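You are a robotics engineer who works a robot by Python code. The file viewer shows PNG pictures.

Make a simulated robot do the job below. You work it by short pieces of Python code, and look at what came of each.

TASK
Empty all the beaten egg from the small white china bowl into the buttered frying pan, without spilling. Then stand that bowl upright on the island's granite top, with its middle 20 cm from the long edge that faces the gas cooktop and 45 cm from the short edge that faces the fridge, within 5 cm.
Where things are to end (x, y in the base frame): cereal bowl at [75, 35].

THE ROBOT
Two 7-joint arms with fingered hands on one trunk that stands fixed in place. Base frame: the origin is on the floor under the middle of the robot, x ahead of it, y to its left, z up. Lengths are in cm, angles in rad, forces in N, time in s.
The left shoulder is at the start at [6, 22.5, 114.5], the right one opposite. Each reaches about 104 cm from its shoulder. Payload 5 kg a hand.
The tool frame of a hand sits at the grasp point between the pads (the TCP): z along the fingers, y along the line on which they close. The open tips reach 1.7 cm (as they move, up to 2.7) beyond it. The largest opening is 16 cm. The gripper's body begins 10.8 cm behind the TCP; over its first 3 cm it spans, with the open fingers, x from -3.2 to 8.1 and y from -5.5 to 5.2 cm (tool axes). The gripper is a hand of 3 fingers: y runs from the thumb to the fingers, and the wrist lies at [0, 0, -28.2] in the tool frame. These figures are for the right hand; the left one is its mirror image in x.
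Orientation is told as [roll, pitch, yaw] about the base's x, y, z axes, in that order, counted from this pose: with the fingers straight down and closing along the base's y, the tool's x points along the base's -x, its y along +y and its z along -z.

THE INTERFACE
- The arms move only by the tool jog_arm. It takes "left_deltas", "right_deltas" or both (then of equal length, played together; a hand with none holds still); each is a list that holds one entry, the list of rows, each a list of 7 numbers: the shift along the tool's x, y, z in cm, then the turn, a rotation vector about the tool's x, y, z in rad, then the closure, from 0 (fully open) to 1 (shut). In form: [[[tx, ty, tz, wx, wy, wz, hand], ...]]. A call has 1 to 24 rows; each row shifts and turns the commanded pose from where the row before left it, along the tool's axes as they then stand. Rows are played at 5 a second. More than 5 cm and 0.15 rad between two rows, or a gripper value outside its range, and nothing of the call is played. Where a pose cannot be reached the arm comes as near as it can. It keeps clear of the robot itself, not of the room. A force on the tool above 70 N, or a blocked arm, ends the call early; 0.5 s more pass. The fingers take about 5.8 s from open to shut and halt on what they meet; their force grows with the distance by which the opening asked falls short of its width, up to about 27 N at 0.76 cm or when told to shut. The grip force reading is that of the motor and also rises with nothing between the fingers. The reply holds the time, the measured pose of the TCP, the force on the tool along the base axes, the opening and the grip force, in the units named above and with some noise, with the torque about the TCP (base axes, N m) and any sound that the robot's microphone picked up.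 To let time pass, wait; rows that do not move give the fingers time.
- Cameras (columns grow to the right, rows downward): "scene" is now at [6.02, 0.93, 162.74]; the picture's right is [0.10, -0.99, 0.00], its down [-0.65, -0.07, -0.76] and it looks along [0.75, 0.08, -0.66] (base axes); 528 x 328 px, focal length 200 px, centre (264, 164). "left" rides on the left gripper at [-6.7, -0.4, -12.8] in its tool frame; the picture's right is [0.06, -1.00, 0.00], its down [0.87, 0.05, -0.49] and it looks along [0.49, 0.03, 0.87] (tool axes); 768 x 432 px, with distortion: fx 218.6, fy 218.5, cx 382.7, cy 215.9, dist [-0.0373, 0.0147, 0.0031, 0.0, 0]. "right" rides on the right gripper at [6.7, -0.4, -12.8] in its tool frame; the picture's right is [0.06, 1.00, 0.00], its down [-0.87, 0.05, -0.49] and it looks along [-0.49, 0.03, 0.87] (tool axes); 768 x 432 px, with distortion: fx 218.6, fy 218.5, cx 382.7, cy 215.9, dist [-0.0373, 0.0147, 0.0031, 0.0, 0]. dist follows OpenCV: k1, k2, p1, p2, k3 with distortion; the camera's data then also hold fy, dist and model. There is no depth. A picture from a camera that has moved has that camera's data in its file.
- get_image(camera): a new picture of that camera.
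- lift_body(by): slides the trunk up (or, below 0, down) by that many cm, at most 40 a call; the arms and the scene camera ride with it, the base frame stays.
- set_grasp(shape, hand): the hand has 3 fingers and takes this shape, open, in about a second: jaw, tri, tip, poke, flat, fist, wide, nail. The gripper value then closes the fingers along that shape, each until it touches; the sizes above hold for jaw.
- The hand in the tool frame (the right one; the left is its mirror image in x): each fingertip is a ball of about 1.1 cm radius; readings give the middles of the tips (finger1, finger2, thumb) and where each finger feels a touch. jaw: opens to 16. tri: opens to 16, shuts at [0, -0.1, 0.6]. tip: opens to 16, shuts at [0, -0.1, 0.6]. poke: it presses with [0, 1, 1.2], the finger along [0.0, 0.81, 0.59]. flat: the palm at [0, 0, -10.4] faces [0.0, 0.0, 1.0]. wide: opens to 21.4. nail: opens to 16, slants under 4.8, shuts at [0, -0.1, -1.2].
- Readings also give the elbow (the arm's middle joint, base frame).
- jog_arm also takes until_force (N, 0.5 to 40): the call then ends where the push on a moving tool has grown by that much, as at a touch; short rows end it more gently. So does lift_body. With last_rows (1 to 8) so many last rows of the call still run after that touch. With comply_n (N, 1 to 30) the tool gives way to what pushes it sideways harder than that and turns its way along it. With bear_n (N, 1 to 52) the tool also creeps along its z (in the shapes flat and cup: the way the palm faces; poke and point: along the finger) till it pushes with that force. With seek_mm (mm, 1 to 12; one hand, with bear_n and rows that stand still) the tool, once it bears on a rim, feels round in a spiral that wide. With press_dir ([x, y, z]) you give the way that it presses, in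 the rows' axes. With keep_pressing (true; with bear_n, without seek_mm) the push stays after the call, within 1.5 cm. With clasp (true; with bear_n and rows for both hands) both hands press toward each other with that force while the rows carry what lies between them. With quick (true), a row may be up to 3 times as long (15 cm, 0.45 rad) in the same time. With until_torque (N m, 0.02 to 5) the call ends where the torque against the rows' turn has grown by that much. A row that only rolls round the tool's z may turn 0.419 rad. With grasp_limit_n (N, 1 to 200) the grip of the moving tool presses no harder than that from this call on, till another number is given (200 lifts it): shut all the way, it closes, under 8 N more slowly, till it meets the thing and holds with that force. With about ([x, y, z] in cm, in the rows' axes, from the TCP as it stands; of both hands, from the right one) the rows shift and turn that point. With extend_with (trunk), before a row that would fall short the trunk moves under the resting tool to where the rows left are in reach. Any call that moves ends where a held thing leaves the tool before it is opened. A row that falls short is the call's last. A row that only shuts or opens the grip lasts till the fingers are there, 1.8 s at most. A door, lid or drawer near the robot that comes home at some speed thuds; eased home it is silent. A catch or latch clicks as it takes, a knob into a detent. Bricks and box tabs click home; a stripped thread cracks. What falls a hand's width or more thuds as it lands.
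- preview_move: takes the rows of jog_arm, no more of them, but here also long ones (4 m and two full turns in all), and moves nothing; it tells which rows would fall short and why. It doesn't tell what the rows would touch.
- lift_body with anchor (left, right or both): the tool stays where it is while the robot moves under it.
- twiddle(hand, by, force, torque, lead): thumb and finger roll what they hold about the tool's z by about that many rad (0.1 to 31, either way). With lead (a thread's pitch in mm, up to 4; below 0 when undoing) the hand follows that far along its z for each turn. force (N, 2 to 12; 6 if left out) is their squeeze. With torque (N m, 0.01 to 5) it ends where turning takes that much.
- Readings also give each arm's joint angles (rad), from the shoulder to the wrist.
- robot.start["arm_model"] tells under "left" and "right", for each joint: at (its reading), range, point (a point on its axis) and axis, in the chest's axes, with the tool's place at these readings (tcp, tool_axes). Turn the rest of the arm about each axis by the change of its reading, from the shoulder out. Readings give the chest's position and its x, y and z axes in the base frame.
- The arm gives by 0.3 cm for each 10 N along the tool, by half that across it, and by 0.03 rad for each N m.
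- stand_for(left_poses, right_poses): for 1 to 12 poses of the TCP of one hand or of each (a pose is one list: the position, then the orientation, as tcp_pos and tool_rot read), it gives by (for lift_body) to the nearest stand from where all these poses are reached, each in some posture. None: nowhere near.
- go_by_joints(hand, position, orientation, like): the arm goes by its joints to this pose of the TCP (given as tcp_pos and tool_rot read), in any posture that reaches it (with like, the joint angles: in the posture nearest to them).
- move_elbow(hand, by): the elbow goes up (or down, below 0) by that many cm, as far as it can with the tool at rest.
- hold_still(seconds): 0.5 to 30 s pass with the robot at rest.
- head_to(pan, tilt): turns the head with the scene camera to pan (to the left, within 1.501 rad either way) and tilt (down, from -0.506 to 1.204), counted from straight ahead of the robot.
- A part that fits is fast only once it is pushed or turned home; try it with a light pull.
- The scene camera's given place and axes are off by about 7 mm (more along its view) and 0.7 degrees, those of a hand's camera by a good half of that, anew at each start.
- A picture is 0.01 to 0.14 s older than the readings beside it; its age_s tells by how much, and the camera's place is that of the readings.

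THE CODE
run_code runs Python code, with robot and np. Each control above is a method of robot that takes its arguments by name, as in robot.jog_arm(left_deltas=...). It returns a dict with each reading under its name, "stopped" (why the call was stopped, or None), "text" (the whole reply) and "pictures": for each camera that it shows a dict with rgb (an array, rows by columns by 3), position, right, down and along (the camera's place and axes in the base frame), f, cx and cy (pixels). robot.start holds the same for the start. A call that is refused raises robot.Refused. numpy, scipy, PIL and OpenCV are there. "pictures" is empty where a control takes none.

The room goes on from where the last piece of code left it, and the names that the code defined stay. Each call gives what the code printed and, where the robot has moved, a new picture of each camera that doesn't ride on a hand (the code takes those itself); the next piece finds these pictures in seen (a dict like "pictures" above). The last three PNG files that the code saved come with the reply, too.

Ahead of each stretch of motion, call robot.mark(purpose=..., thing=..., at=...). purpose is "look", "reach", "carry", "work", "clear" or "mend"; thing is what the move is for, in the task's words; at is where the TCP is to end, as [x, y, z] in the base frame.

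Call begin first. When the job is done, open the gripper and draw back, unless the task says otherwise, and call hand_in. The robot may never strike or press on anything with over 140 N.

Request:
begin()

```text
The code runs in /workdir/runs/start0.
time_s: 0.0
left_tcp_pos: [44.59, 29.08, 140.0]
left_tool_rot: [0.001, -0.001, -0.001]
left_contact_force: [0.9, 0.8, 0.1]
left_wrist_torque: [-0.02, -0.01, 0.03]
left_opening: 15.98
left_gripper_force: 0.1
left_shape: jaw
left_fingertips: [[-1.5, 9.05, 0.72], [1.47, 9.08, 0.63], [0.02, -9.22, 0.43]]
left_joint angles: [-0.654, 0.093, -0.396, 1.22, -1.278, 2.464, 0.777]
left_elbow: [12.59, 33.22, 152.87]
right_tcp_pos: [51.88, -11.53, 129.74]
right_tool_rot: [0.0, 0.0, 0.0]
right_contact_force: [0.4, -0.4, -0.2]
right_wrist_torque: [0.0, -0.01, 0.0]
right_opening: 16.01
right_gripper_force: 0.1
right_shape: jaw
right_fingertips: [[1.52, 9.08, 0.69], [-1.44, 8.88, 0.8], [0.01, -9.21, 0.5]]
right_joint angles: [-0.77, 0.351, -0.379, 1.337, -0.843, 1.977, -1.813]
right_elbow: [19.53, -24.71, 152.37]
trunk travel left (down, up): [-53.3, 5.7]
chest position: [0.02, -0.01, 114.46]
chest axes: [[1.0, 0.0004, -0.0001], [-0.0004, 1.0, -0.0001], [0.0001, 0.0001, 1.0]]
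head pan, tilt: [0.101, 0.716]
at 0 s; pictures: scene
```

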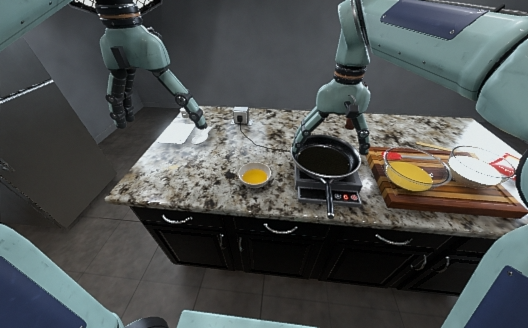

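```python
from PIL import Image
import json
print(robot.start.keys())
print(robot.start['arm_model'])
def save(p,name,scale=1):
    im=Image.fromarray(np.asarray(p['rgb']).astype(np.uint8))
    if scale!=1: im=im.resize((int(im.width*scale),int(im.height*scale)),Image.LANCZOS)
    im.save(name)
P0={}
for c in ['scene','left','right']:
    r=robot.get_image(camera=c)
    p=r['pictures'][c]; P0[c]=p
    print(c,{k:v for k,v in p.items() if k!='rgb'})
    save(p,c+'0.png',3 if c=='scene' else 2)
```

```text
dict_keys(['stopped', 'text', 'time_s', 'left_tcp_pos', 'left_tool_rot', 'left_contact_force', 'left_wrist_torque', 'left_opening', 'left_gripper_force', 'left_shape', 'left_fingertips', 'left_joint angles', 'left_elbow', 'right_tcp_pos', 'right_tool_rot', 'right_contact_force', 'right_wrist_torque', 'right_opening', 'right_gripper_force', 'right_shape', 'right_fingertips', 'right_joint angles', 'right_elbow', 'trunk travel left (down, up)', 'chest position', 'chest axes', 'head pan, tilt', 'pictures', 'arm_model'])
{'left': {'at': [-0.65502, 0.09285, -0.39636, 1.22016, -1.27793, 2.46371, 0.7765], 'range': [[-2.25147, 2.25147], [-1.46608, 2.05949], [-2.56563, 2.56563], [0.03491, 2.56563], [-2.86234, 2.86234], [-2.86234, 2.86234], [-3.00197, 3.00197]], 'point': [[5.99, 16.62, -16.03], [5.99, 22.48, 0.01], [6.88, 25.95, 11.51], [12.7, 33.02, 38.38], [22.19, 32.71, 45.64], [44.55, 29.05, 53.66], [44.55, 29.05, 46.66]], 'axis': [[-0.0001, 0.3429, 0.9394], [0.6092, 0.745, -0.2719], [-0.0735, -0.2883, -0.9547], [0.2571, 0.9195, -0.2974], [-0.9302, 0.152, -0.334], [-0.6181, 0.6065, 0.5001], [-0.0001, 0.0001, 1.0]], 'slides': [False, False, False, False, False, False, False], 'tcp': [44.55, 29.05, 25.49], 'tool_axes': [[-1.0, -0.0005, -0.0001], [-0.0005, 1.0, -0.0001], [0.0001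, -0.0001, -1.0]]}, 'right': {'at': [-0.76882, 0.35081, -0.37909, 1.33605, -0.84299, 1.97659, -1.8141], 'range': [[-2.25147, 2.25147], [-1.46608, 2.05949], [-2.56563, 2.56563], [0.03491, 2.56563], [-2.86234, 2.86234], [-2.86234, 2.86234], [-3.00197, 3.00197]], 'point': [[5.99, -16.63, -16.04], [5.99, -22.49, 0.01], [8.97, -23.66, 11.62], [19.35, -24.74, 38.02], [29.86, -21.03, 42.36], [51.91, -11.54, 43.47], [51.91, -11.54, 36.46]], 'axis': [[0.0001, 0.343, -0.9394], [-0.6953, 0.6751, 0.2464], [0.247, -0.0976, 0.9641], [-0.3962, 0.8978, 0.1924], [0.9175, 0.395, 0.0462], [0.2084, 0.8407, -0.4999], [0.0002, 0.0003, -1.0]], 'slides': [False, False, False, False, False, False, False], 'tcp': [51.92, -11.53, 15.29], 'tool_axes': [[-1.0, -0.0003, -0.0002], [-0.0003, 1.0, 0.0003], [0.0002, 0.0003, -1.0]]}}
scene {'position': array([  6.02,   0.93, 162.74]), 'right': array([ 0.1019, -0.9948,  0.    ]), 'down': array([-0.6521, -0.0668, -0.7551]), 'along': array([ 0.7512,  0.0769, -0.6556]), 'f': 200.1, 'cx': 264.0, 'cy': 164.0, 'age_s': 0.031}
left {'position': array([ 51.32,  28.73, 152.85]), 'right': array([-6.130e-02, -9.981e-01,  8.000e-04]), 'down': array([-0.8688,  0.0538,  0.4922]), 'along': array([-0.4914,  0.0295, -0.8704]), 'f': 218.6, 'cx': 382.7, 'cy': 215.9, 'fy': 218.5, 'dist': array([-0.0373,  0.0147,  0.0031,  0.    ,  0.    ]), 'model': 'radial', 'age_s': 0.051}
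right {'position': array([ 45.26, -11.83, 142.54]), 'right': array([-6.36e-02,  9.98e-01, -4.00e-04]), 'down': array([0.8687, 0.0555, 0.4921]), 'along': array([ 0.4911,  0.031 , -0.8706]), 'f': 218.6, 'cx': 382.7, 'cy': 215.9, 'fy': 218.5, 'dist': array([-0.0373,  0.0147,  0.0031,  0.    ,  0.    ]), 'model': 'radial', 'age_s': 0.041}
at 0 s; pictures: scene0.png, left0.png, right0.png
```

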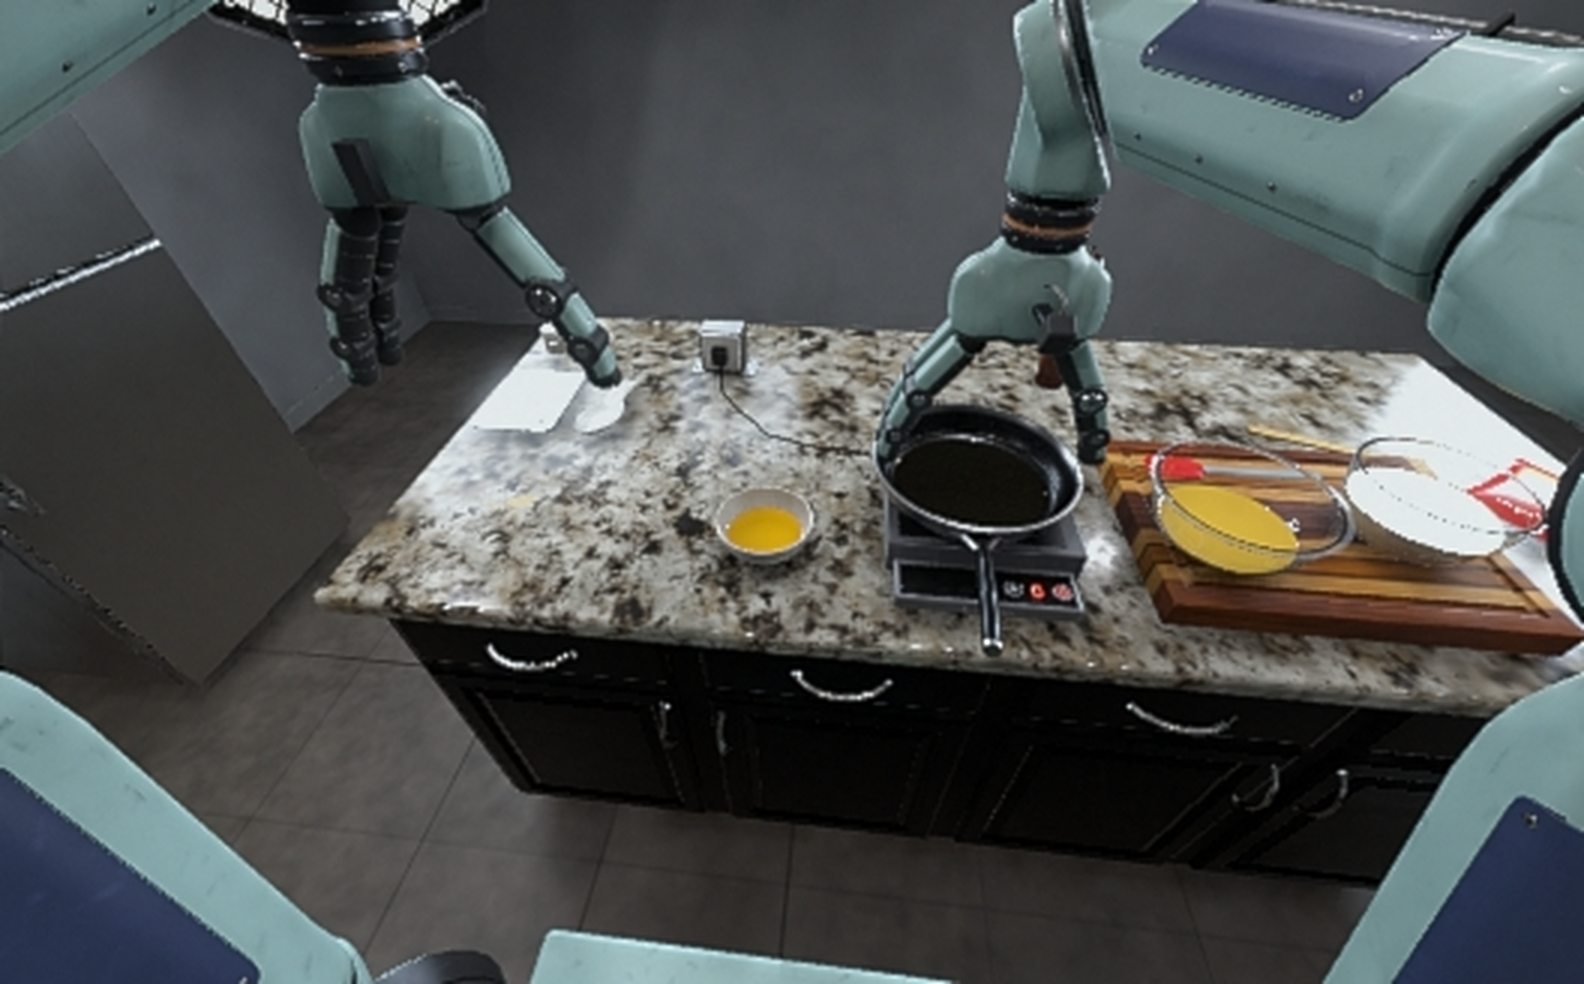

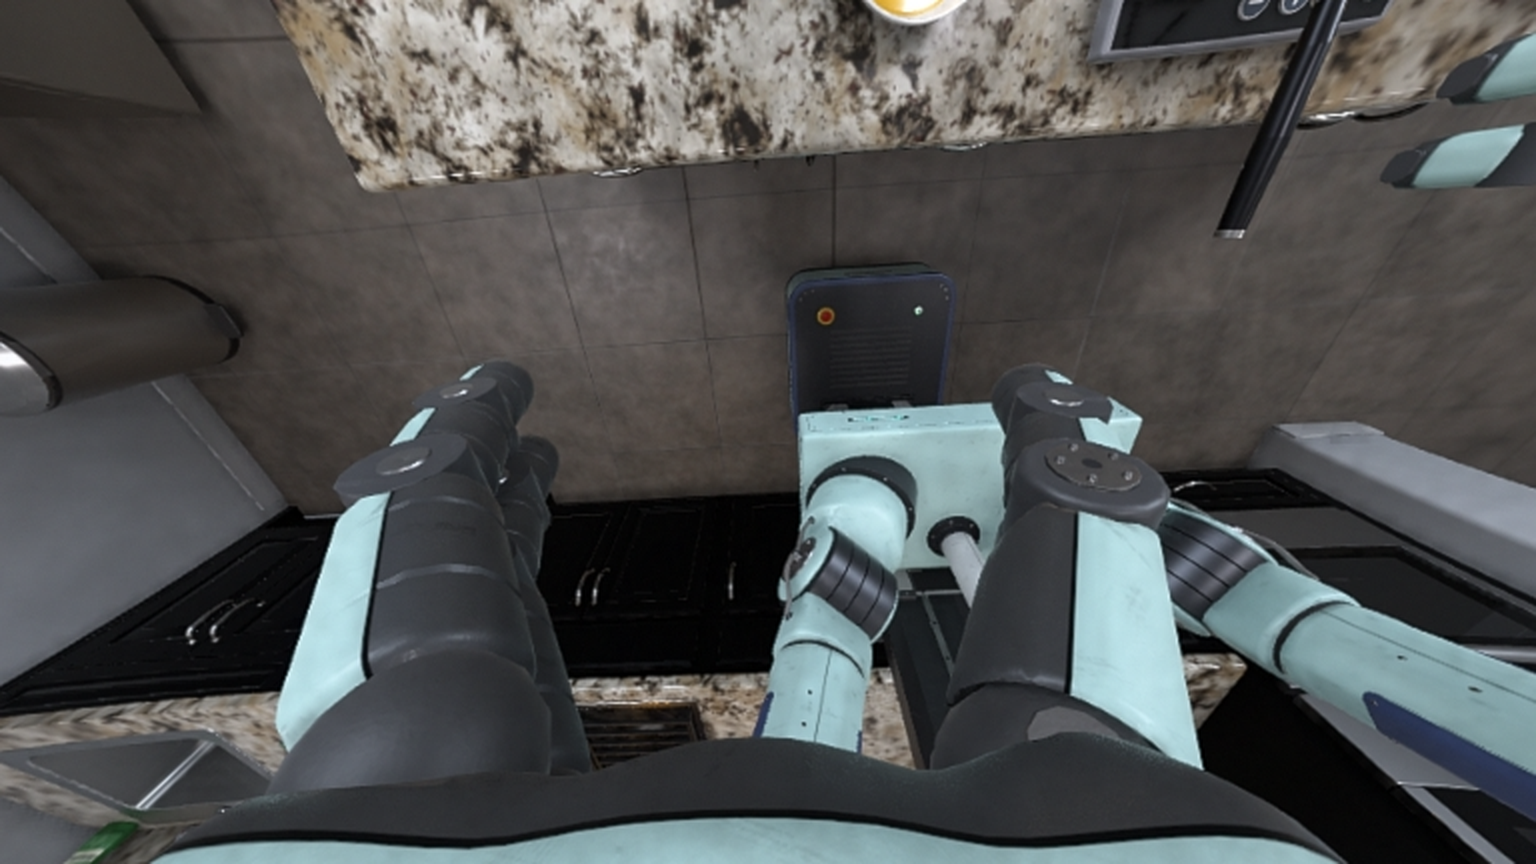

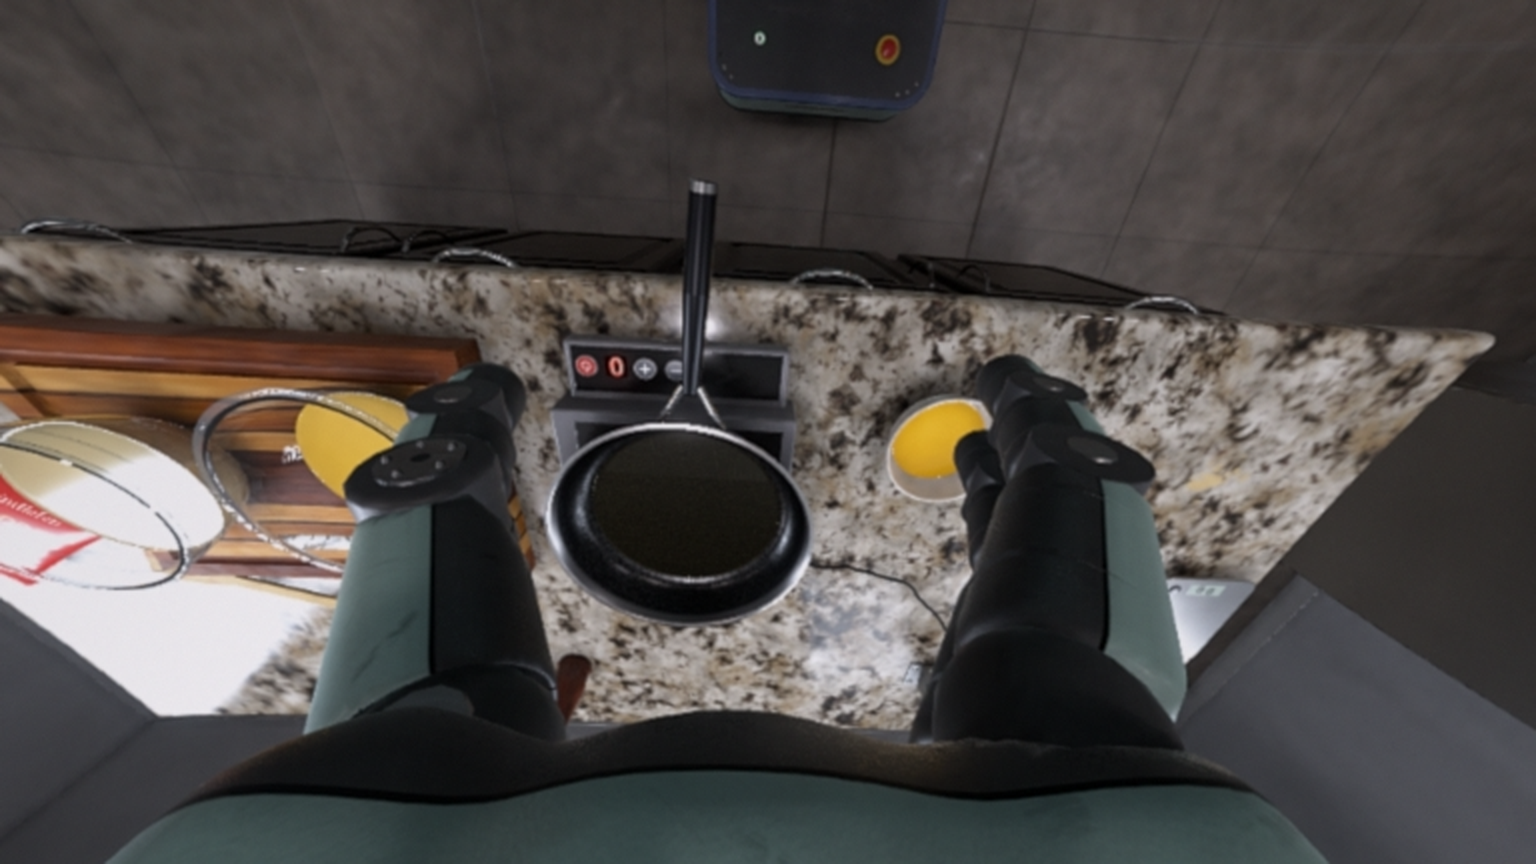

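```python
import cv2
from scipy.optimize import least_squares
from scipy.spatial.transform import Rotation as Rot
def Kd(p):
    K=np.array([[p['f'],0,p['cx']],[0,p.get('fy',p['f']),p['cy']],[0,0,1.]])
    return K,np.array(p.get('dist',np.zeros(5)),float)
def ray(p,u,v):
    K,d=Kd(p)
    x,y=cv2.undistortPoints(np.array([[[u,v]]],float),K,d)[0,0]
    r=p['right']*x+p['down']*y+p['along']
    return np.array(p['position']),r/np.linalg.norm(r)
def onz(p,u,v,z):
    o,r=ray(p,u,v); return o+r*(z-o[2])/r[2]
def proj(p,X):
    X=np.atleast_2d(X)-p['position']
    c=np.stack([X@p['right'],X@p['down'],X@p['along']],1)
    K,d=Kd(p)
    return cv2.projectPoints(c.astype(float),np.zeros(3),np.zeros(3),K,d)[0][:,0]
def tri(obs):
    A=np.zeros((3,3));b=np.zeros(3);R=[]
    for p,u,v in obs:
        o,r=ray(p,u,v);M=np.eye(3)-np.outer(r,r);A+=M;b+=M@o;R.append((o,M))
    X=np.linalg.solve(A,b)
    return X.round(2),[round(float(np.linalg.norm(M@(X-o))),2) for o,M in R]
from PIL import ImageDraw
def crop(p,box,s,name,pts=None,grid=10):
    im=Image.fromarray(np.asarray(p['rgb']).astype(np.uint8)).crop(box)
    im=im.resize((im.width*s,im.height*s),Image.BICUBIC)
    d=ImageDraw.Draw(im)
    if grid:
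        for x in range((box[0]//grid+1)*grid,box[2],grid):
            X=(x-box[0]+.5)*s; d.line([X,0,X,8],fill=(0,255,0)); d.text((X+2,8),str(x),fill=(0,255,0))
        for y in range((box[1]//grid+1)*grid,box[3],grid):
            Y=(y-box[1]+.5)*s; d.line([0,Y,8,Y],fill=(0,255,0)); d.text((10,Y-4),str(y),fill=(0,255,0))
    if pts is not None:
        for u,v in pts:
            X=(u-box[0]+.5)*s;Y=(v-box[1]+.5)*s
            d.ellipse([X-1.5,Y-1.5,X+1.5,Y+1.5],fill=(255,0,255))
    im.save(name)
crop(P0['scene'],(228,150,284,200),18,'a.png')
crop(P0['right'],(430,185,510,265),12,'b.png')
crop(P0['left'],(410,0,510,40),12,'c.png')
S,L,Rr=P0['scene'],P0['left'],P0['right']
print('corner',tri([(S,316/3,597/3),(L,360/2,186/2),(Rr,1494/2,340/2)]))
print('handle',tri([(S,991/3,648/3),(L,1229/2,235/2),(Rr,703/2,185/2)]))
print('hob corner',tri([(S,896/3,600/3),(L,1091/2,58/2),(Rr,788/2,349/2)]))
print('power',tri([(S,1062/3,592/3),(Rr,586/2,365/2)]))
print('yellow',tri([(S,520/3,501/3),(Rr,1205/2,481/2)]))
```

```text
corner (array([55.95, 78.83, 90.57]), [0.86, 1.06, 1.02])
handle (array([ 45.29, -16.16, 107.82]), [0.43, 0.46, 0.05])
hob corner (array([62.17, -7.96, 93.23]), [0.95, 0.81, 0.42])
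power (array([ 63.5 , -30.68,  97.46]), [0.25, 0.25])
yellow (array([79.  , 56.2 , 91.46]), [1.02, 1.02])
at 0 s; pictures: a.png, b.png, c.png
```

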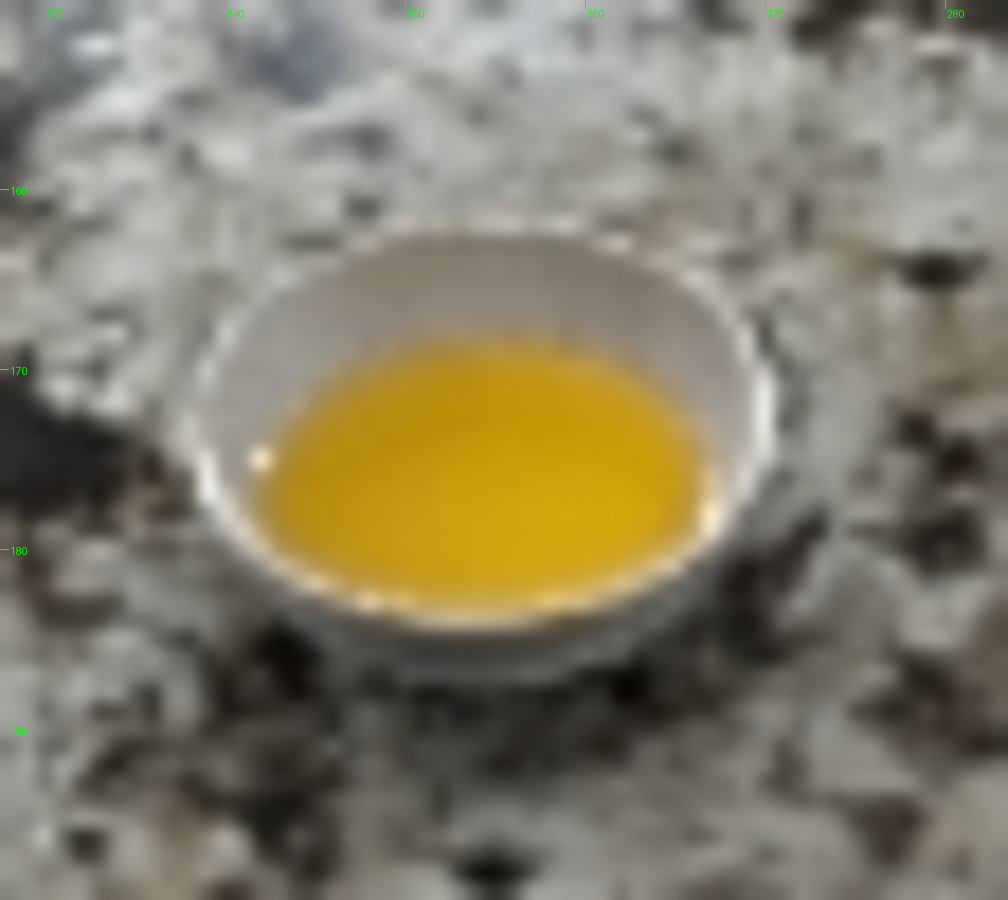

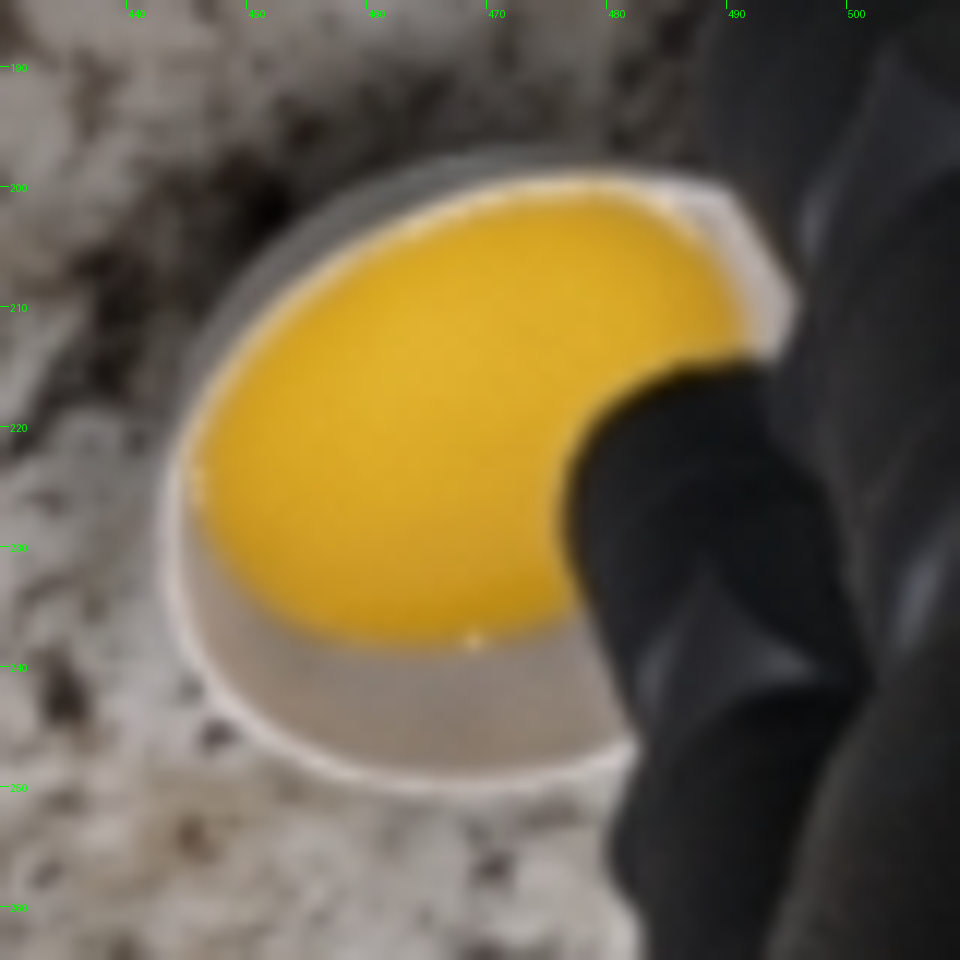

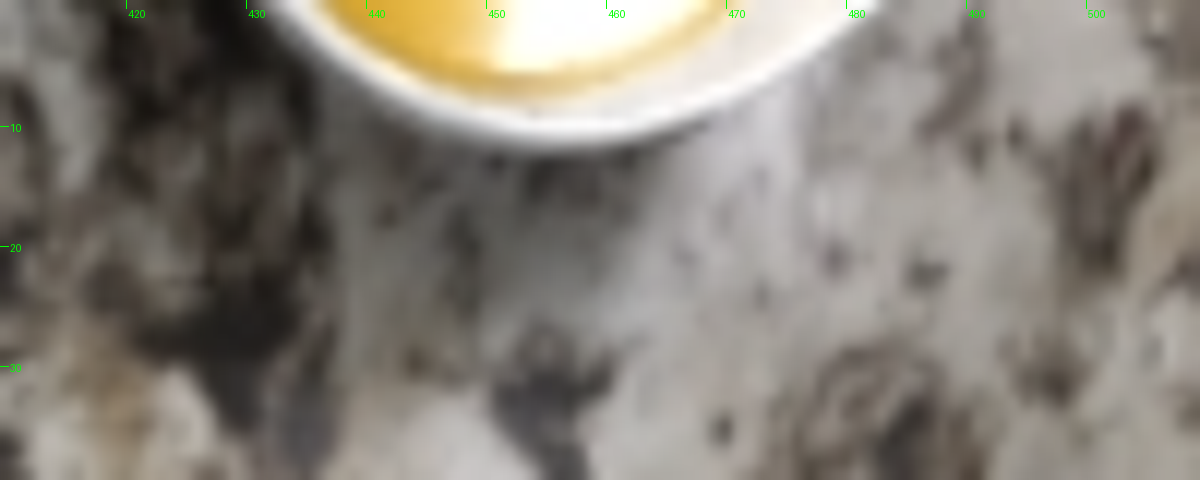

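```python
def un(pts,box,s): return [((x/s)+box[0]-.5,(y/s)+box[1]-.5) for x,y in pts]
rimS=un([(195,420),(207,485),(250,542),(315,583),(370,602),(460,620),(555,603),(660,570),(735,505),(765,420),(745,335),(695,278),(615,240),(500,220),(400,228),(290,272),(225,335)],(228,150),18)
rimR=un([(168,550),(180,460),(230,365),(310,285),(410,228),(520,192),(600,185),(715,195),(178,620),(225,705),(320,762),(440,785),(550,775),(625,752)],(430,185),12)
rimL=un([(300,5),(380,72),(470,115),(560,132),(660,120),(770,72),(860,10)],(410,0),12)
def fitc(obs,x0):
    def res(q):
        out=[]
        for p,pts in obs:
            for u,v in pts:
                X=onz(p,u,v,q[2]); out.append(np.hypot(X[0]-q[0],X[1]-q[1])-q[3])
        return out
    r=least_squares(res,x0); return r.x.round(2),np.std(r.fun).round(3)
print(fitc([(S,rimS),(Rr,rimR),(L,rimL)],[72,12,98,7]))
print(fitc([(S,rimS),(Rr,rimR)],[72,12,98,7]))
print(fitc([(L,rimL),(Rr,rimR)],[72,12,98,7]))
def fitz(p,pts,z):
    X=np.array([onz(p,u,v,z) for u,v in pts])
    r=least_squares(lambda q:np.hypot(X[:,0]-q[0],X[:,1]-q[1])-q[2],[X[:,0].mean(),X[:,1].mean(),7]);return r.x.round(2),np.std(r.fun).round(3)
for z in [96,97,98,99]: print(z,fitz(S,rimS,z),fitz(Rr,rimR,z))
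eggS=un([(258,505),(290,430),(360,372),(480,342),(600,365),(680,420),(705,480)],(228,150),18)
eggR=un([(200,520),(240,590),(310,635),(400,650),(500,640),(570,610),(750,330),(725,260),(680,218)],(430,185),12)
print('egg',fitc([(S,eggS),(Rr,eggR)],[72,12,95,6]))
crop(S,(284,126,374,226),10,'a.png')
crop(Rr,(264,160,420,320),7,'b.png')
```

```text
(array([71.33, 11.86, 99.93,  7.31]), np.float64(0.652))
(array([ 70.27,  11.39, 101.16,   7.19]), np.float64(0.579))
(array([72.76, 12.69, 96.46,  7.5 ]), np.float64(0.101))
96 (array([76.08, 12.88,  7.76]), np.float64(0.068)) (array([73.12, 12.82,  7.48]), np.float64(0.06))
97 (array([75.04, 12.7 ,  7.65]), np.float64(0.067)) (array([72.52, 12.29,  7.32]), np.float64(0.059))
98 (array([73.99, 12.52,  7.53]), np.float64(0.066)) (array([71.92, 11.76,  7.16]), np.float64(0.057))
99 (array([72.94, 12.34,  7.41]), np.float64(0.065)) (array([71.32, 11.23,  7.  ]), np.float64(0.056))
egg (array([71.26, 11.67, 96.93,  5.74]), np.float64(0.602))
at 0 s; pictures: a.png, b.png
```

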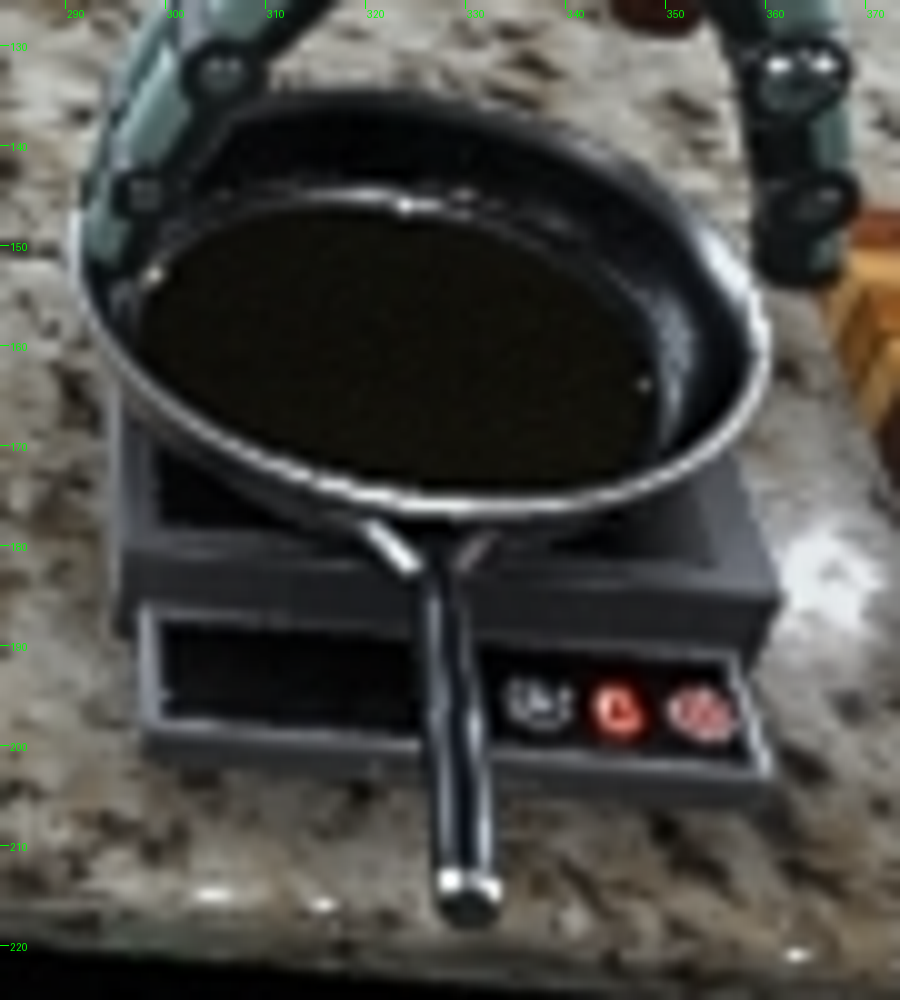

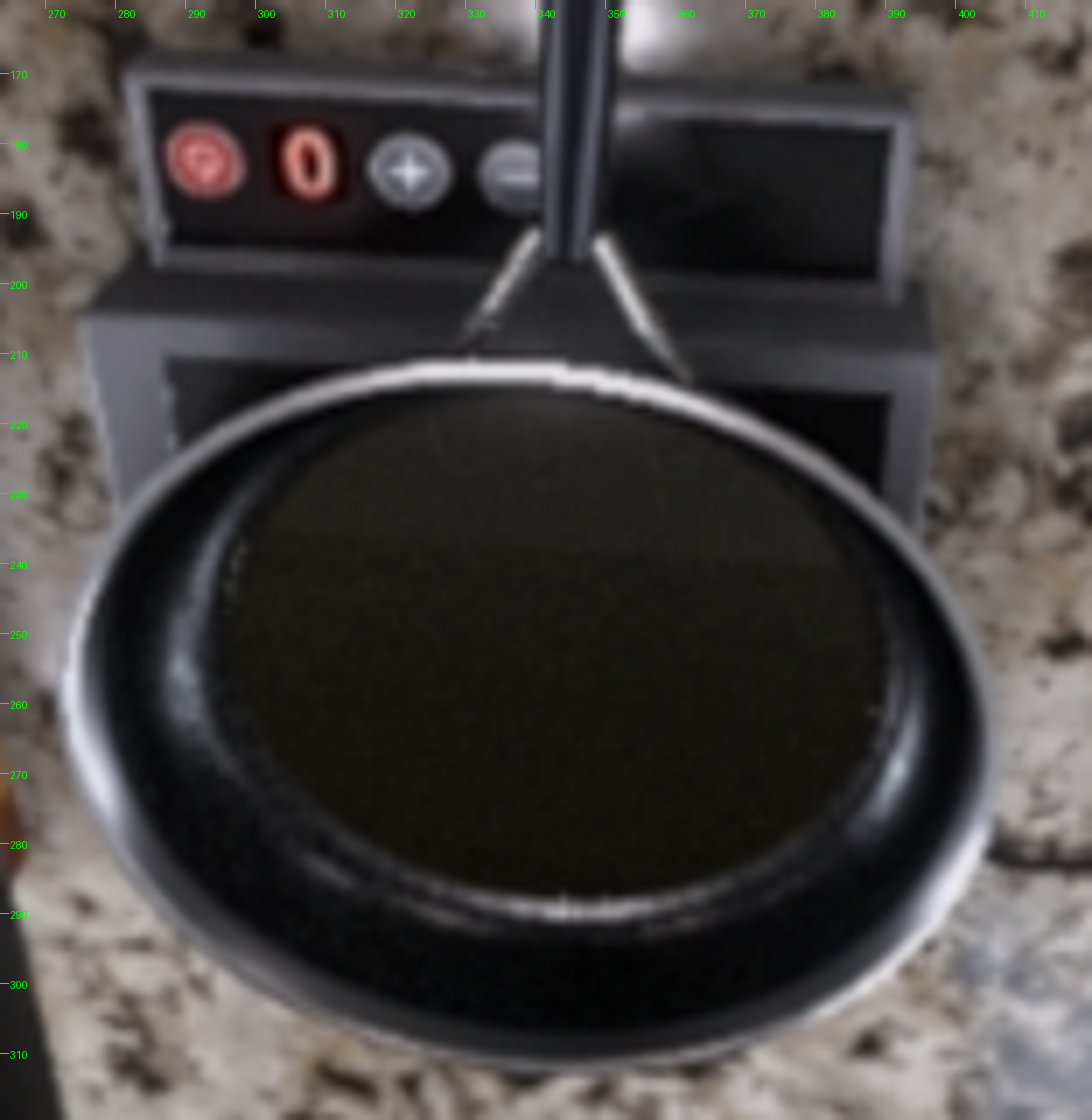

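```python
def rect(p,z,xr=(50,130),yr=(-50,90),res=0.2):
    xs=np.arange(xr[1],xr[0],-res);ys=np.arange(yr[1],yr[0],-res)
    X,Y=np.meshgrid(xs,ys,indexing='ij')
    W=np.stack([X.ravel(),Y.ravel(),np.full(X.size,z)],1)
    c=W-p['position'];c=np.stack([c@p['right'],c@p['down'],c@p['along']],1)
    K,d=Kd(p);x=c[:,0]/c[:,2];y=c[:,1]/c[:,2];r2=x*x+y*y
    k=1+d[0]*r2+d[1]*r2*r2
    xd=x*k+2*d[2]*x*y+d[3]*(r2+2*x*x);yd=y*k+d[2]*(r2+2*y*y)+2*d[3]*x*y
    u=K[0,0]*xd+K[0,2];v=K[1,1]*yd+K[1,2];u[c[:,2]<=0]=-10
    return cv2.remap(np.asarray(p['rgb']).astype(np.uint8),u.reshape(X.shape).astype(np.float32),v.reshape(X.shape).astype(np.float32),cv2.INTER_CUBIC),xs,ys
ims=[rect(p,91)[0] for p in (S,L,Rr)]
Image.fromarray(np.vstack(ims)).save('a.png')
```

```text
at 0 s; pictures: a.png
```

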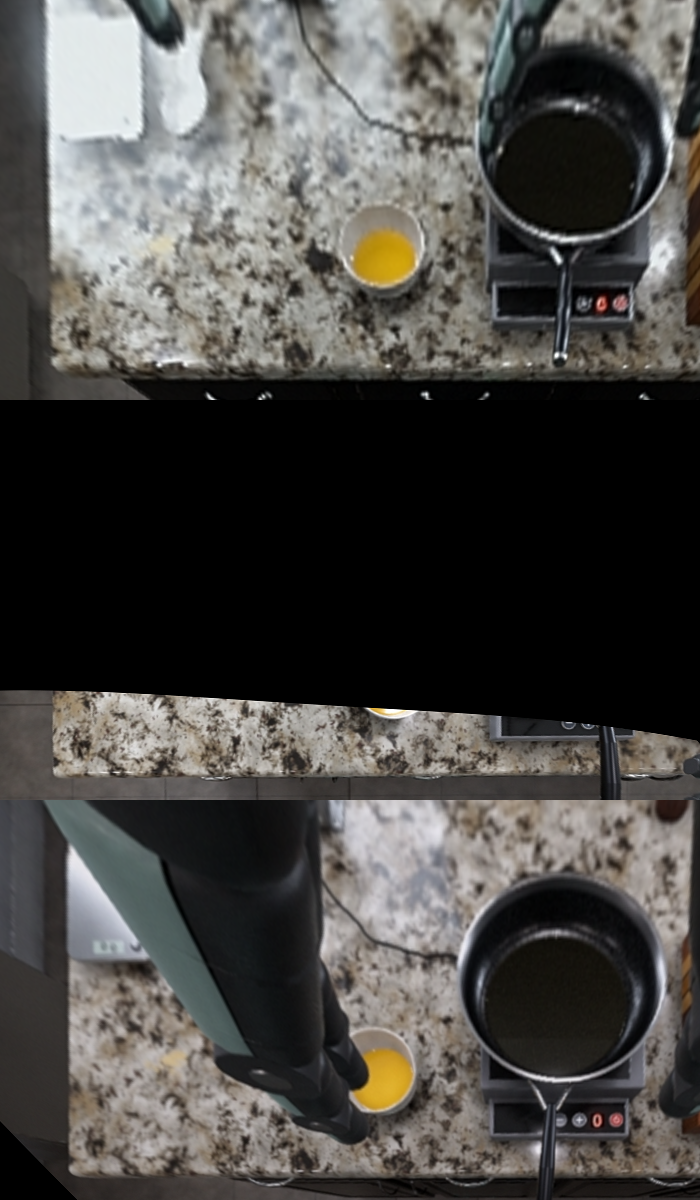

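```python
def hp(im):
    g=cv2.cvtColor(im,cv2.COLOR_RGB2GRAY).astype(np.float32)
    return cv2.GaussianBlur(g,(0,0),1.5)-cv2.GaussianBlur(g,(0,0),10)
def okpt(x,y):
    if x<59 or y>75: return False
    if -50<y<0 and x>56: return False
    if np.hypot(x-77,y-13)<17: return False
    if x>97 and y>42: return False
    return True
def match(pa,pb,z,ok=okpt,h=16,s=26,step=14,thr=0.75):
    A,xs,ys=rect(pa,z);B,_,_=rect(pb,z);a=hp(A);b=hp(B);out=[]
    b=cv2.copyMakeBorder(b,s,s,s,s,cv2.BORDER_CONSTANT)
    for i in range(h,len(xs)-h,step):
        for j in range(h,len(ys)-h,step):
            if not ok(xs[i],ys[j]):continue
            if (A[i-h:i+h+1,j-h:j+h+1].sum(2)==0).mean()>0.01:continue
            t=a[i-h:i+h+1,j-h:j+h+1]
            if t.std()<5: continue
            m=cv2.matchTemplate(b[i-h:i+h+1+2*s,j-h:j+h+1+2*s],t,cv2.TM_CCOEFF_NORMED)
            _,mx,_,(u,v)=cv2.minMaxLoc(m)
            if mx<thr or not(0<u<2*s and 0<v<2*s):continue
            du=.5*(m[v,u-1]-m[v,u+1])/(m[v,u-1]-2*mx+m[v,u+1]);dv=.5*(m[v-1,u]-m[v+1,u])/(m[v-1,u]-2*mx+m[v+1,u])
            Xa=[xs[i],ys[j],z];Xb=[xs[i]-.2*(v+dv-s),ys[j]-.2*(u+du-s),z]
            out.append((proj(pa,Xa)[0],proj(pb,Xb)[0]))
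    return out
M={('scene','left'):match(L,S,91),('scene','right'):match(Rr,S,91),('right','left'):match(L,Rr,91)}
print({k:len(v) for k,v in M.items()})
def corr(p,e):
    B=np.stack([p['right'],p['down'],p['along']],1)
    B2=B@Rot.from_rotvec(e[3:]).as_matrix()
    q=dict(p);q['position']=p['position']+B@e[:3];q['right'],q['down'],q['along']=B2.T
    return q
def onzs(p,uv,z):
    K,d=Kd(p);xy=cv2.undistortPoints(np.array(uv,float).reshape(-1,1,2),K,d)[:,0]
    r=xy[:,:1]*p['right']+xy[:,1:]*p['down']+p['along'];o=p['position']
    return o+r*((z-o[2])/r[:,2:])
panS=un([(78,250),(105,345),(190,430),(290,472),(390,497),(500,507),(620,492),(720,435),(760,335),(725,250),(640,180),(520,120),(380,95),(280,100)],(284,126),10)
panR=un([(72,680),(100,560),(180,465),(320,395),(480,370),(620,382),(770,435),(900,530),(980,680),(975,850),(880,975),(740,1043),(580,1066),(380,1038),(220,955),(105,800)],(264,160),7)
pairs=[('left',L,'scene',S,M[('scene','left')]),('right',Rr,'scene',S,M[('scene','right')]),('left',L,'right',Rr,M[('right','left')])]
circ=[[('scene',S,rimS),('right',Rr,rimR),('left',L,rimL)],[('scene',S,panS),('right',Rr,panR)],[('scene',S,eggS),('right',Rr,eggR)]]
def solve(pairs,circ,c0):
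    idx={'scene':0,'left':6,'right':12}
    sig=np.array([.4,.4,.7,.007,.007,.007]+[.25,.25,.4,.004,.004,.004]*2)
    def res(q):
        out=[q[:18]/sig];z=q[18]
        E=lambda n:q[idx[n]:idx[n]+6]
        for na,pa,nb,pb,m in pairs:
            if not m: continue
            a=onzs(corr(pa,E(na)),[x[0] for x in m],z);b=onzs(corr(pb,E(nb)),[x[1] for x in m],z)
            out.append(((a-b)[:,:2]/.15).ravel())
        for k,c in enumerate(circ):
            cc=q[19+4*k:23+4*k]
            for n,p,pts in c:
                X=onzs(corr(p,E(n)),pts,cc[2]);out.append((np.hypot(X[:,0]-cc[0],X[:,1]-cc[1])-cc[3])/.12)
        return np.concatenate(out)
    r=least_squares(res,np.r_[np.zeros(18),91,np.ravel(c0)],loss='soft_l1',x_scale=np.r_[sig,np.ones(1+4*len(circ))])
    sd=np.sqrt(np.diag(np.linalg.inv(r.jac.T@r.jac)))
    print(r.x[:18].reshape(3,6).round(3));print('z',r.x[18],sd[18]);print(r.x[19:].reshape(-1,4).round(2),sd[19:].round(2));print('res',np.median(abs(r.fun)),np.percentile(abs(r.fun),95))
    return {n:r.x[i:i+6] for n,i in idx.items()},r.x[18],r.x[19:].reshape(-1,4)
E,ZT,C=solve(pairs,circ,[[72,12,97,7.4],[80,-20,104,14],[72,12,94,6]])
```

```text
{('scene', 'left'): 65, ('scene', 'right'): 220, ('right', 'left'): 55}
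[[ 3.300e-02 -1.870e+00  7.141e+00 -1.900e-02 -2.000e-03 -2.000e-03]
 [ 4.493e+00 -3.800e-02  2.023e+00 -2.000e-03  1.000e-03  6.000e-03]
 [ 2.538e+00 -3.600e-02 -5.850e-01  1.000e-03  7.000e-03  1.000e-03]]
z 99.49150960139877 4.811266662254661
[[ 67.32  11.08 105.24   6.12]
 [ 76.12 -15.57 110.05  13.05]
 [ 67.43  11.16 102.2    5.07]] [2.59 0.86 4.18 0.68 3.57 2.31 3.64 1.45 2.6  0.87 4.52 0.57]
res 0.20600223341998478 1.4506290795363652
at 0 s; pictures: none, as the robot has not moved
```

```python
def solve(pairs,circ,c0,zfix=None):
    idx={'scene':0,'left':6,'right':12}
    sig=np.array([.4,.4,.7,.007,.007,.007]+[.25,.25,.4,.004,.004,.004]*2)
    rob=lambda r:np.sign(r)*np.sqrt(np.log1p(r*r))
    def res(q):
        out=[q[:18]/sig];z=q[18]
        if zfix: out.append([(z-zfix)/.1])
        E=lambda n:q[idx[n]:idx[n]+6]
        for na,pa,nb,pb,m in pairs:
            if not m: continue
            a=onzs(corr(pa,E(na)),[x[0] for x in m],z)
            out.append(rob(((proj(corr(pb,E(nb)),a)-np.array([x[1] for x in m]))/.6).ravel()))
        for k,c in enumerate(circ):
            cc=q[19+4*k:23+4*k]
            for n,p,pts in c:
                pc=corr(p,E(n));X=onzs(pc,pts,cc[2]);d=X-cc[:3];ang=np.arctan2(d[:,1],d[:,0])
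                cp=lambda a:proj(pc,cc[:3]+cc[3]*np.stack([np.cos(a),np.sin(a),0*a],1))
                a=cp(ang);t=cp(ang+.01)-cp(ang-.01);t/=np.linalg.norm(t,axis=1)[:,None];e=np.array(pts)-a
                out.append((e[:,0]*t[:,1]-e[:,1]*t[:,0])/.5)
        return np.concatenate(out)
    r=least_squares(res,np.r_[np.zeros(18),91,np.ravel(c0)],x_scale=np.r_[sig,np.ones(1+4*len(circ))])
    sd=np.sqrt(np.diag(np.linalg.inv(r.jac.T@r.jac)))
    print(r.x[:18].reshape(3,6).round(3));print('z',r.x[18],sd[18]);print(r.x[19:].reshape(-1,4).round(2),sd[19:].round(2));print('res',np.median(abs(r.fun)),np.percentile(abs(r.fun),95))
    return {n:r.x[i:i+6] for n,i in idx.items()},r.x[18],r.x[19:].reshape(-1,4)
np.set_printoptions(suppress=True,linewidth=150)
E,ZT,C=solve(pairs,circ,[[72,12,97,7.4],[80,-20,104,14],[72,12,94,6]])
Sc,Lc,Rc=corr(S,E['scene']),corr(L,E['left']),corr(Rr,E['right'])
print('corner',tri([(Sc,316/3,597/3),(Lc,360/2,186/2),(Rc,1494/2,340/2)]))
print('handle',tri([(Sc,991/3,648/3),(Lc,1229/2,235/2),(Rc,703/2,185/2)]))
print([onz(Lc,u/2,v/2,ZT).round(1) for u,v in [(275,5),(330,120),(500,179),(900,150),(1200,127)]])
```

```text
[[-0.223 -0.011  0.041 -0.017 -0.003 -0.003]
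 [ 0.011 -0.148  0.132  0.001 -0.     0.004]
 [-0.063 -0.033 -0.394 -0.001  0.007  0.   ]]
z 90.19244220565434 0.5088132861619077
[[ 72.45  12.84  97.2    7.43]
 [ 83.09 -19.42 103.09  15.83]
 [ 72.59  12.94  93.52   6.17]] [0.33 0.22 0.46 0.07 0.5  0.31 0.51 0.18 0.38 0.27 0.59 0.09]
res 0.12455939361099919 0.6741245903351774
corner (array([55.56, 79.9 , 89.68]), [0.39, 0.22, 0.19])
handle (array([ 45.02, -16.22, 107.09]), [0.06, 0.08, 0.13])
[array([72. , 79.5, 90.2]), array([62.3, 79.7, 90.2]), array([54.9, 61.7, 90.2]), array([54.6, 11.9, 90.2]), array([ 55. , -24. ,  90.2])]
at 0 s; pictures: none, as the robot has not moved
```

```python
R0=np.diag([-1.,1,-1])
def rpy2R(r): return Rot.from_euler('xyz',r).as_matrix()@R0
def R2rpy(R): return Rot.from_matrix(R@R0.T).as_euler('xyz')
def onx(p,u,v,x):
    o,r=ray(p,u,v); return o+r*(x-o[0])/r[0]
tL=np.array(robot.start['left_tcp_pos'])
for n,(u,v),x in [('th base',(478,212),43.6),('th j1',(543,297),43.3),('th j2',(588,342),43.4),('th tip',(603,371),44.6),('f base',(352,210),42),('f j1',(335,297),41.9),('f j2',(343,343),42),('f tip',(362,371),43.1)]:
    print(n,(R0@(onx(Sc,u/3-.33,v/3-.33,x)-tL)).round(1))
crop(S,(85,0,225,140),7,'a.png')
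AM=robot.start['arm_model']
def fk(h,q,chest=np.array([0,0,114.46])):
    m=AM[h];T=np.eye(4);pts=[]
    for i in range(7):
        p=np.array(m['point'][i]);a=np.array(m['axis'][i]);a/=np.linalg.norm(a)
        pts.append(T[:3,:3]@p+T[:3,3]+chest)
        R=cv2.Rodrigues(a*(q[i]-m['at'][i]))[0];A=np.eye(4);A[:3,:3]=R;A[:3,3]=p-R@p;T=T@A
    return T[:3,:3]@np.array(m['tcp'])+T[:3,3]+chest,T[:3,:3]@np.array(m['tool_axes']).T,np.array(pts)
print(fk('left',robot.start['left_joint angles']))
# bowl silhouette check
th=np.linspace(0,2*np.pi,60)
def circle(c,r): return np.array(c)+r*np.stack([np.cos(th),np.sin(th),0*th],1)
pts=np.vstack([proj(Rc,circle([72.45,12.84,z],r)) for z,r in [(97.2,7.6),(93.5,6.55),(90.2,4.2)]])
crop(Rr,(430,185,510,265),12,'b.png',pts)
```

```text
th base [  1.   -4.  -10.6]
th j1 [ 1.3 -6.8 -5.3]
th j2 [ 1.2 -9.2 -2.1]
th tip [-0.  -9.2  1. ]
f base [  2.6   3.2 -11. ]
f j1 [ 2.7  7.4 -5.3]
f j2 [ 2.6  8.8 -1.7]
f tip [1.5 9.6 1.3]
(array([ 44.55276707,  29.06824404, 139.94147839]), array([[-0.99999849, -0.00178974, -0.00027571],
       [-0.00178967,  0.99999851, -0.0001906 ],
       [ 0.000276  , -0.00019006, -0.99999995]]), array([[  5.99      ,  16.62      ,  98.43      ],
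       [  5.98999514,  22.48000163, 114.4699994 ],
       [  6.88211966,  25.94977011, 125.96990464],
       [ 12.70767588,  33.02137143, 152.83827917],
       [ 22.19939558,  32.71709608, 160.09627293],
       [ 44.56335403,  29.0707996 , 168.11147628],
       [ 44.56072352,  29.07016483, 161.1114768 ]]))
at 0 s; pictures: a.png, b.png
```

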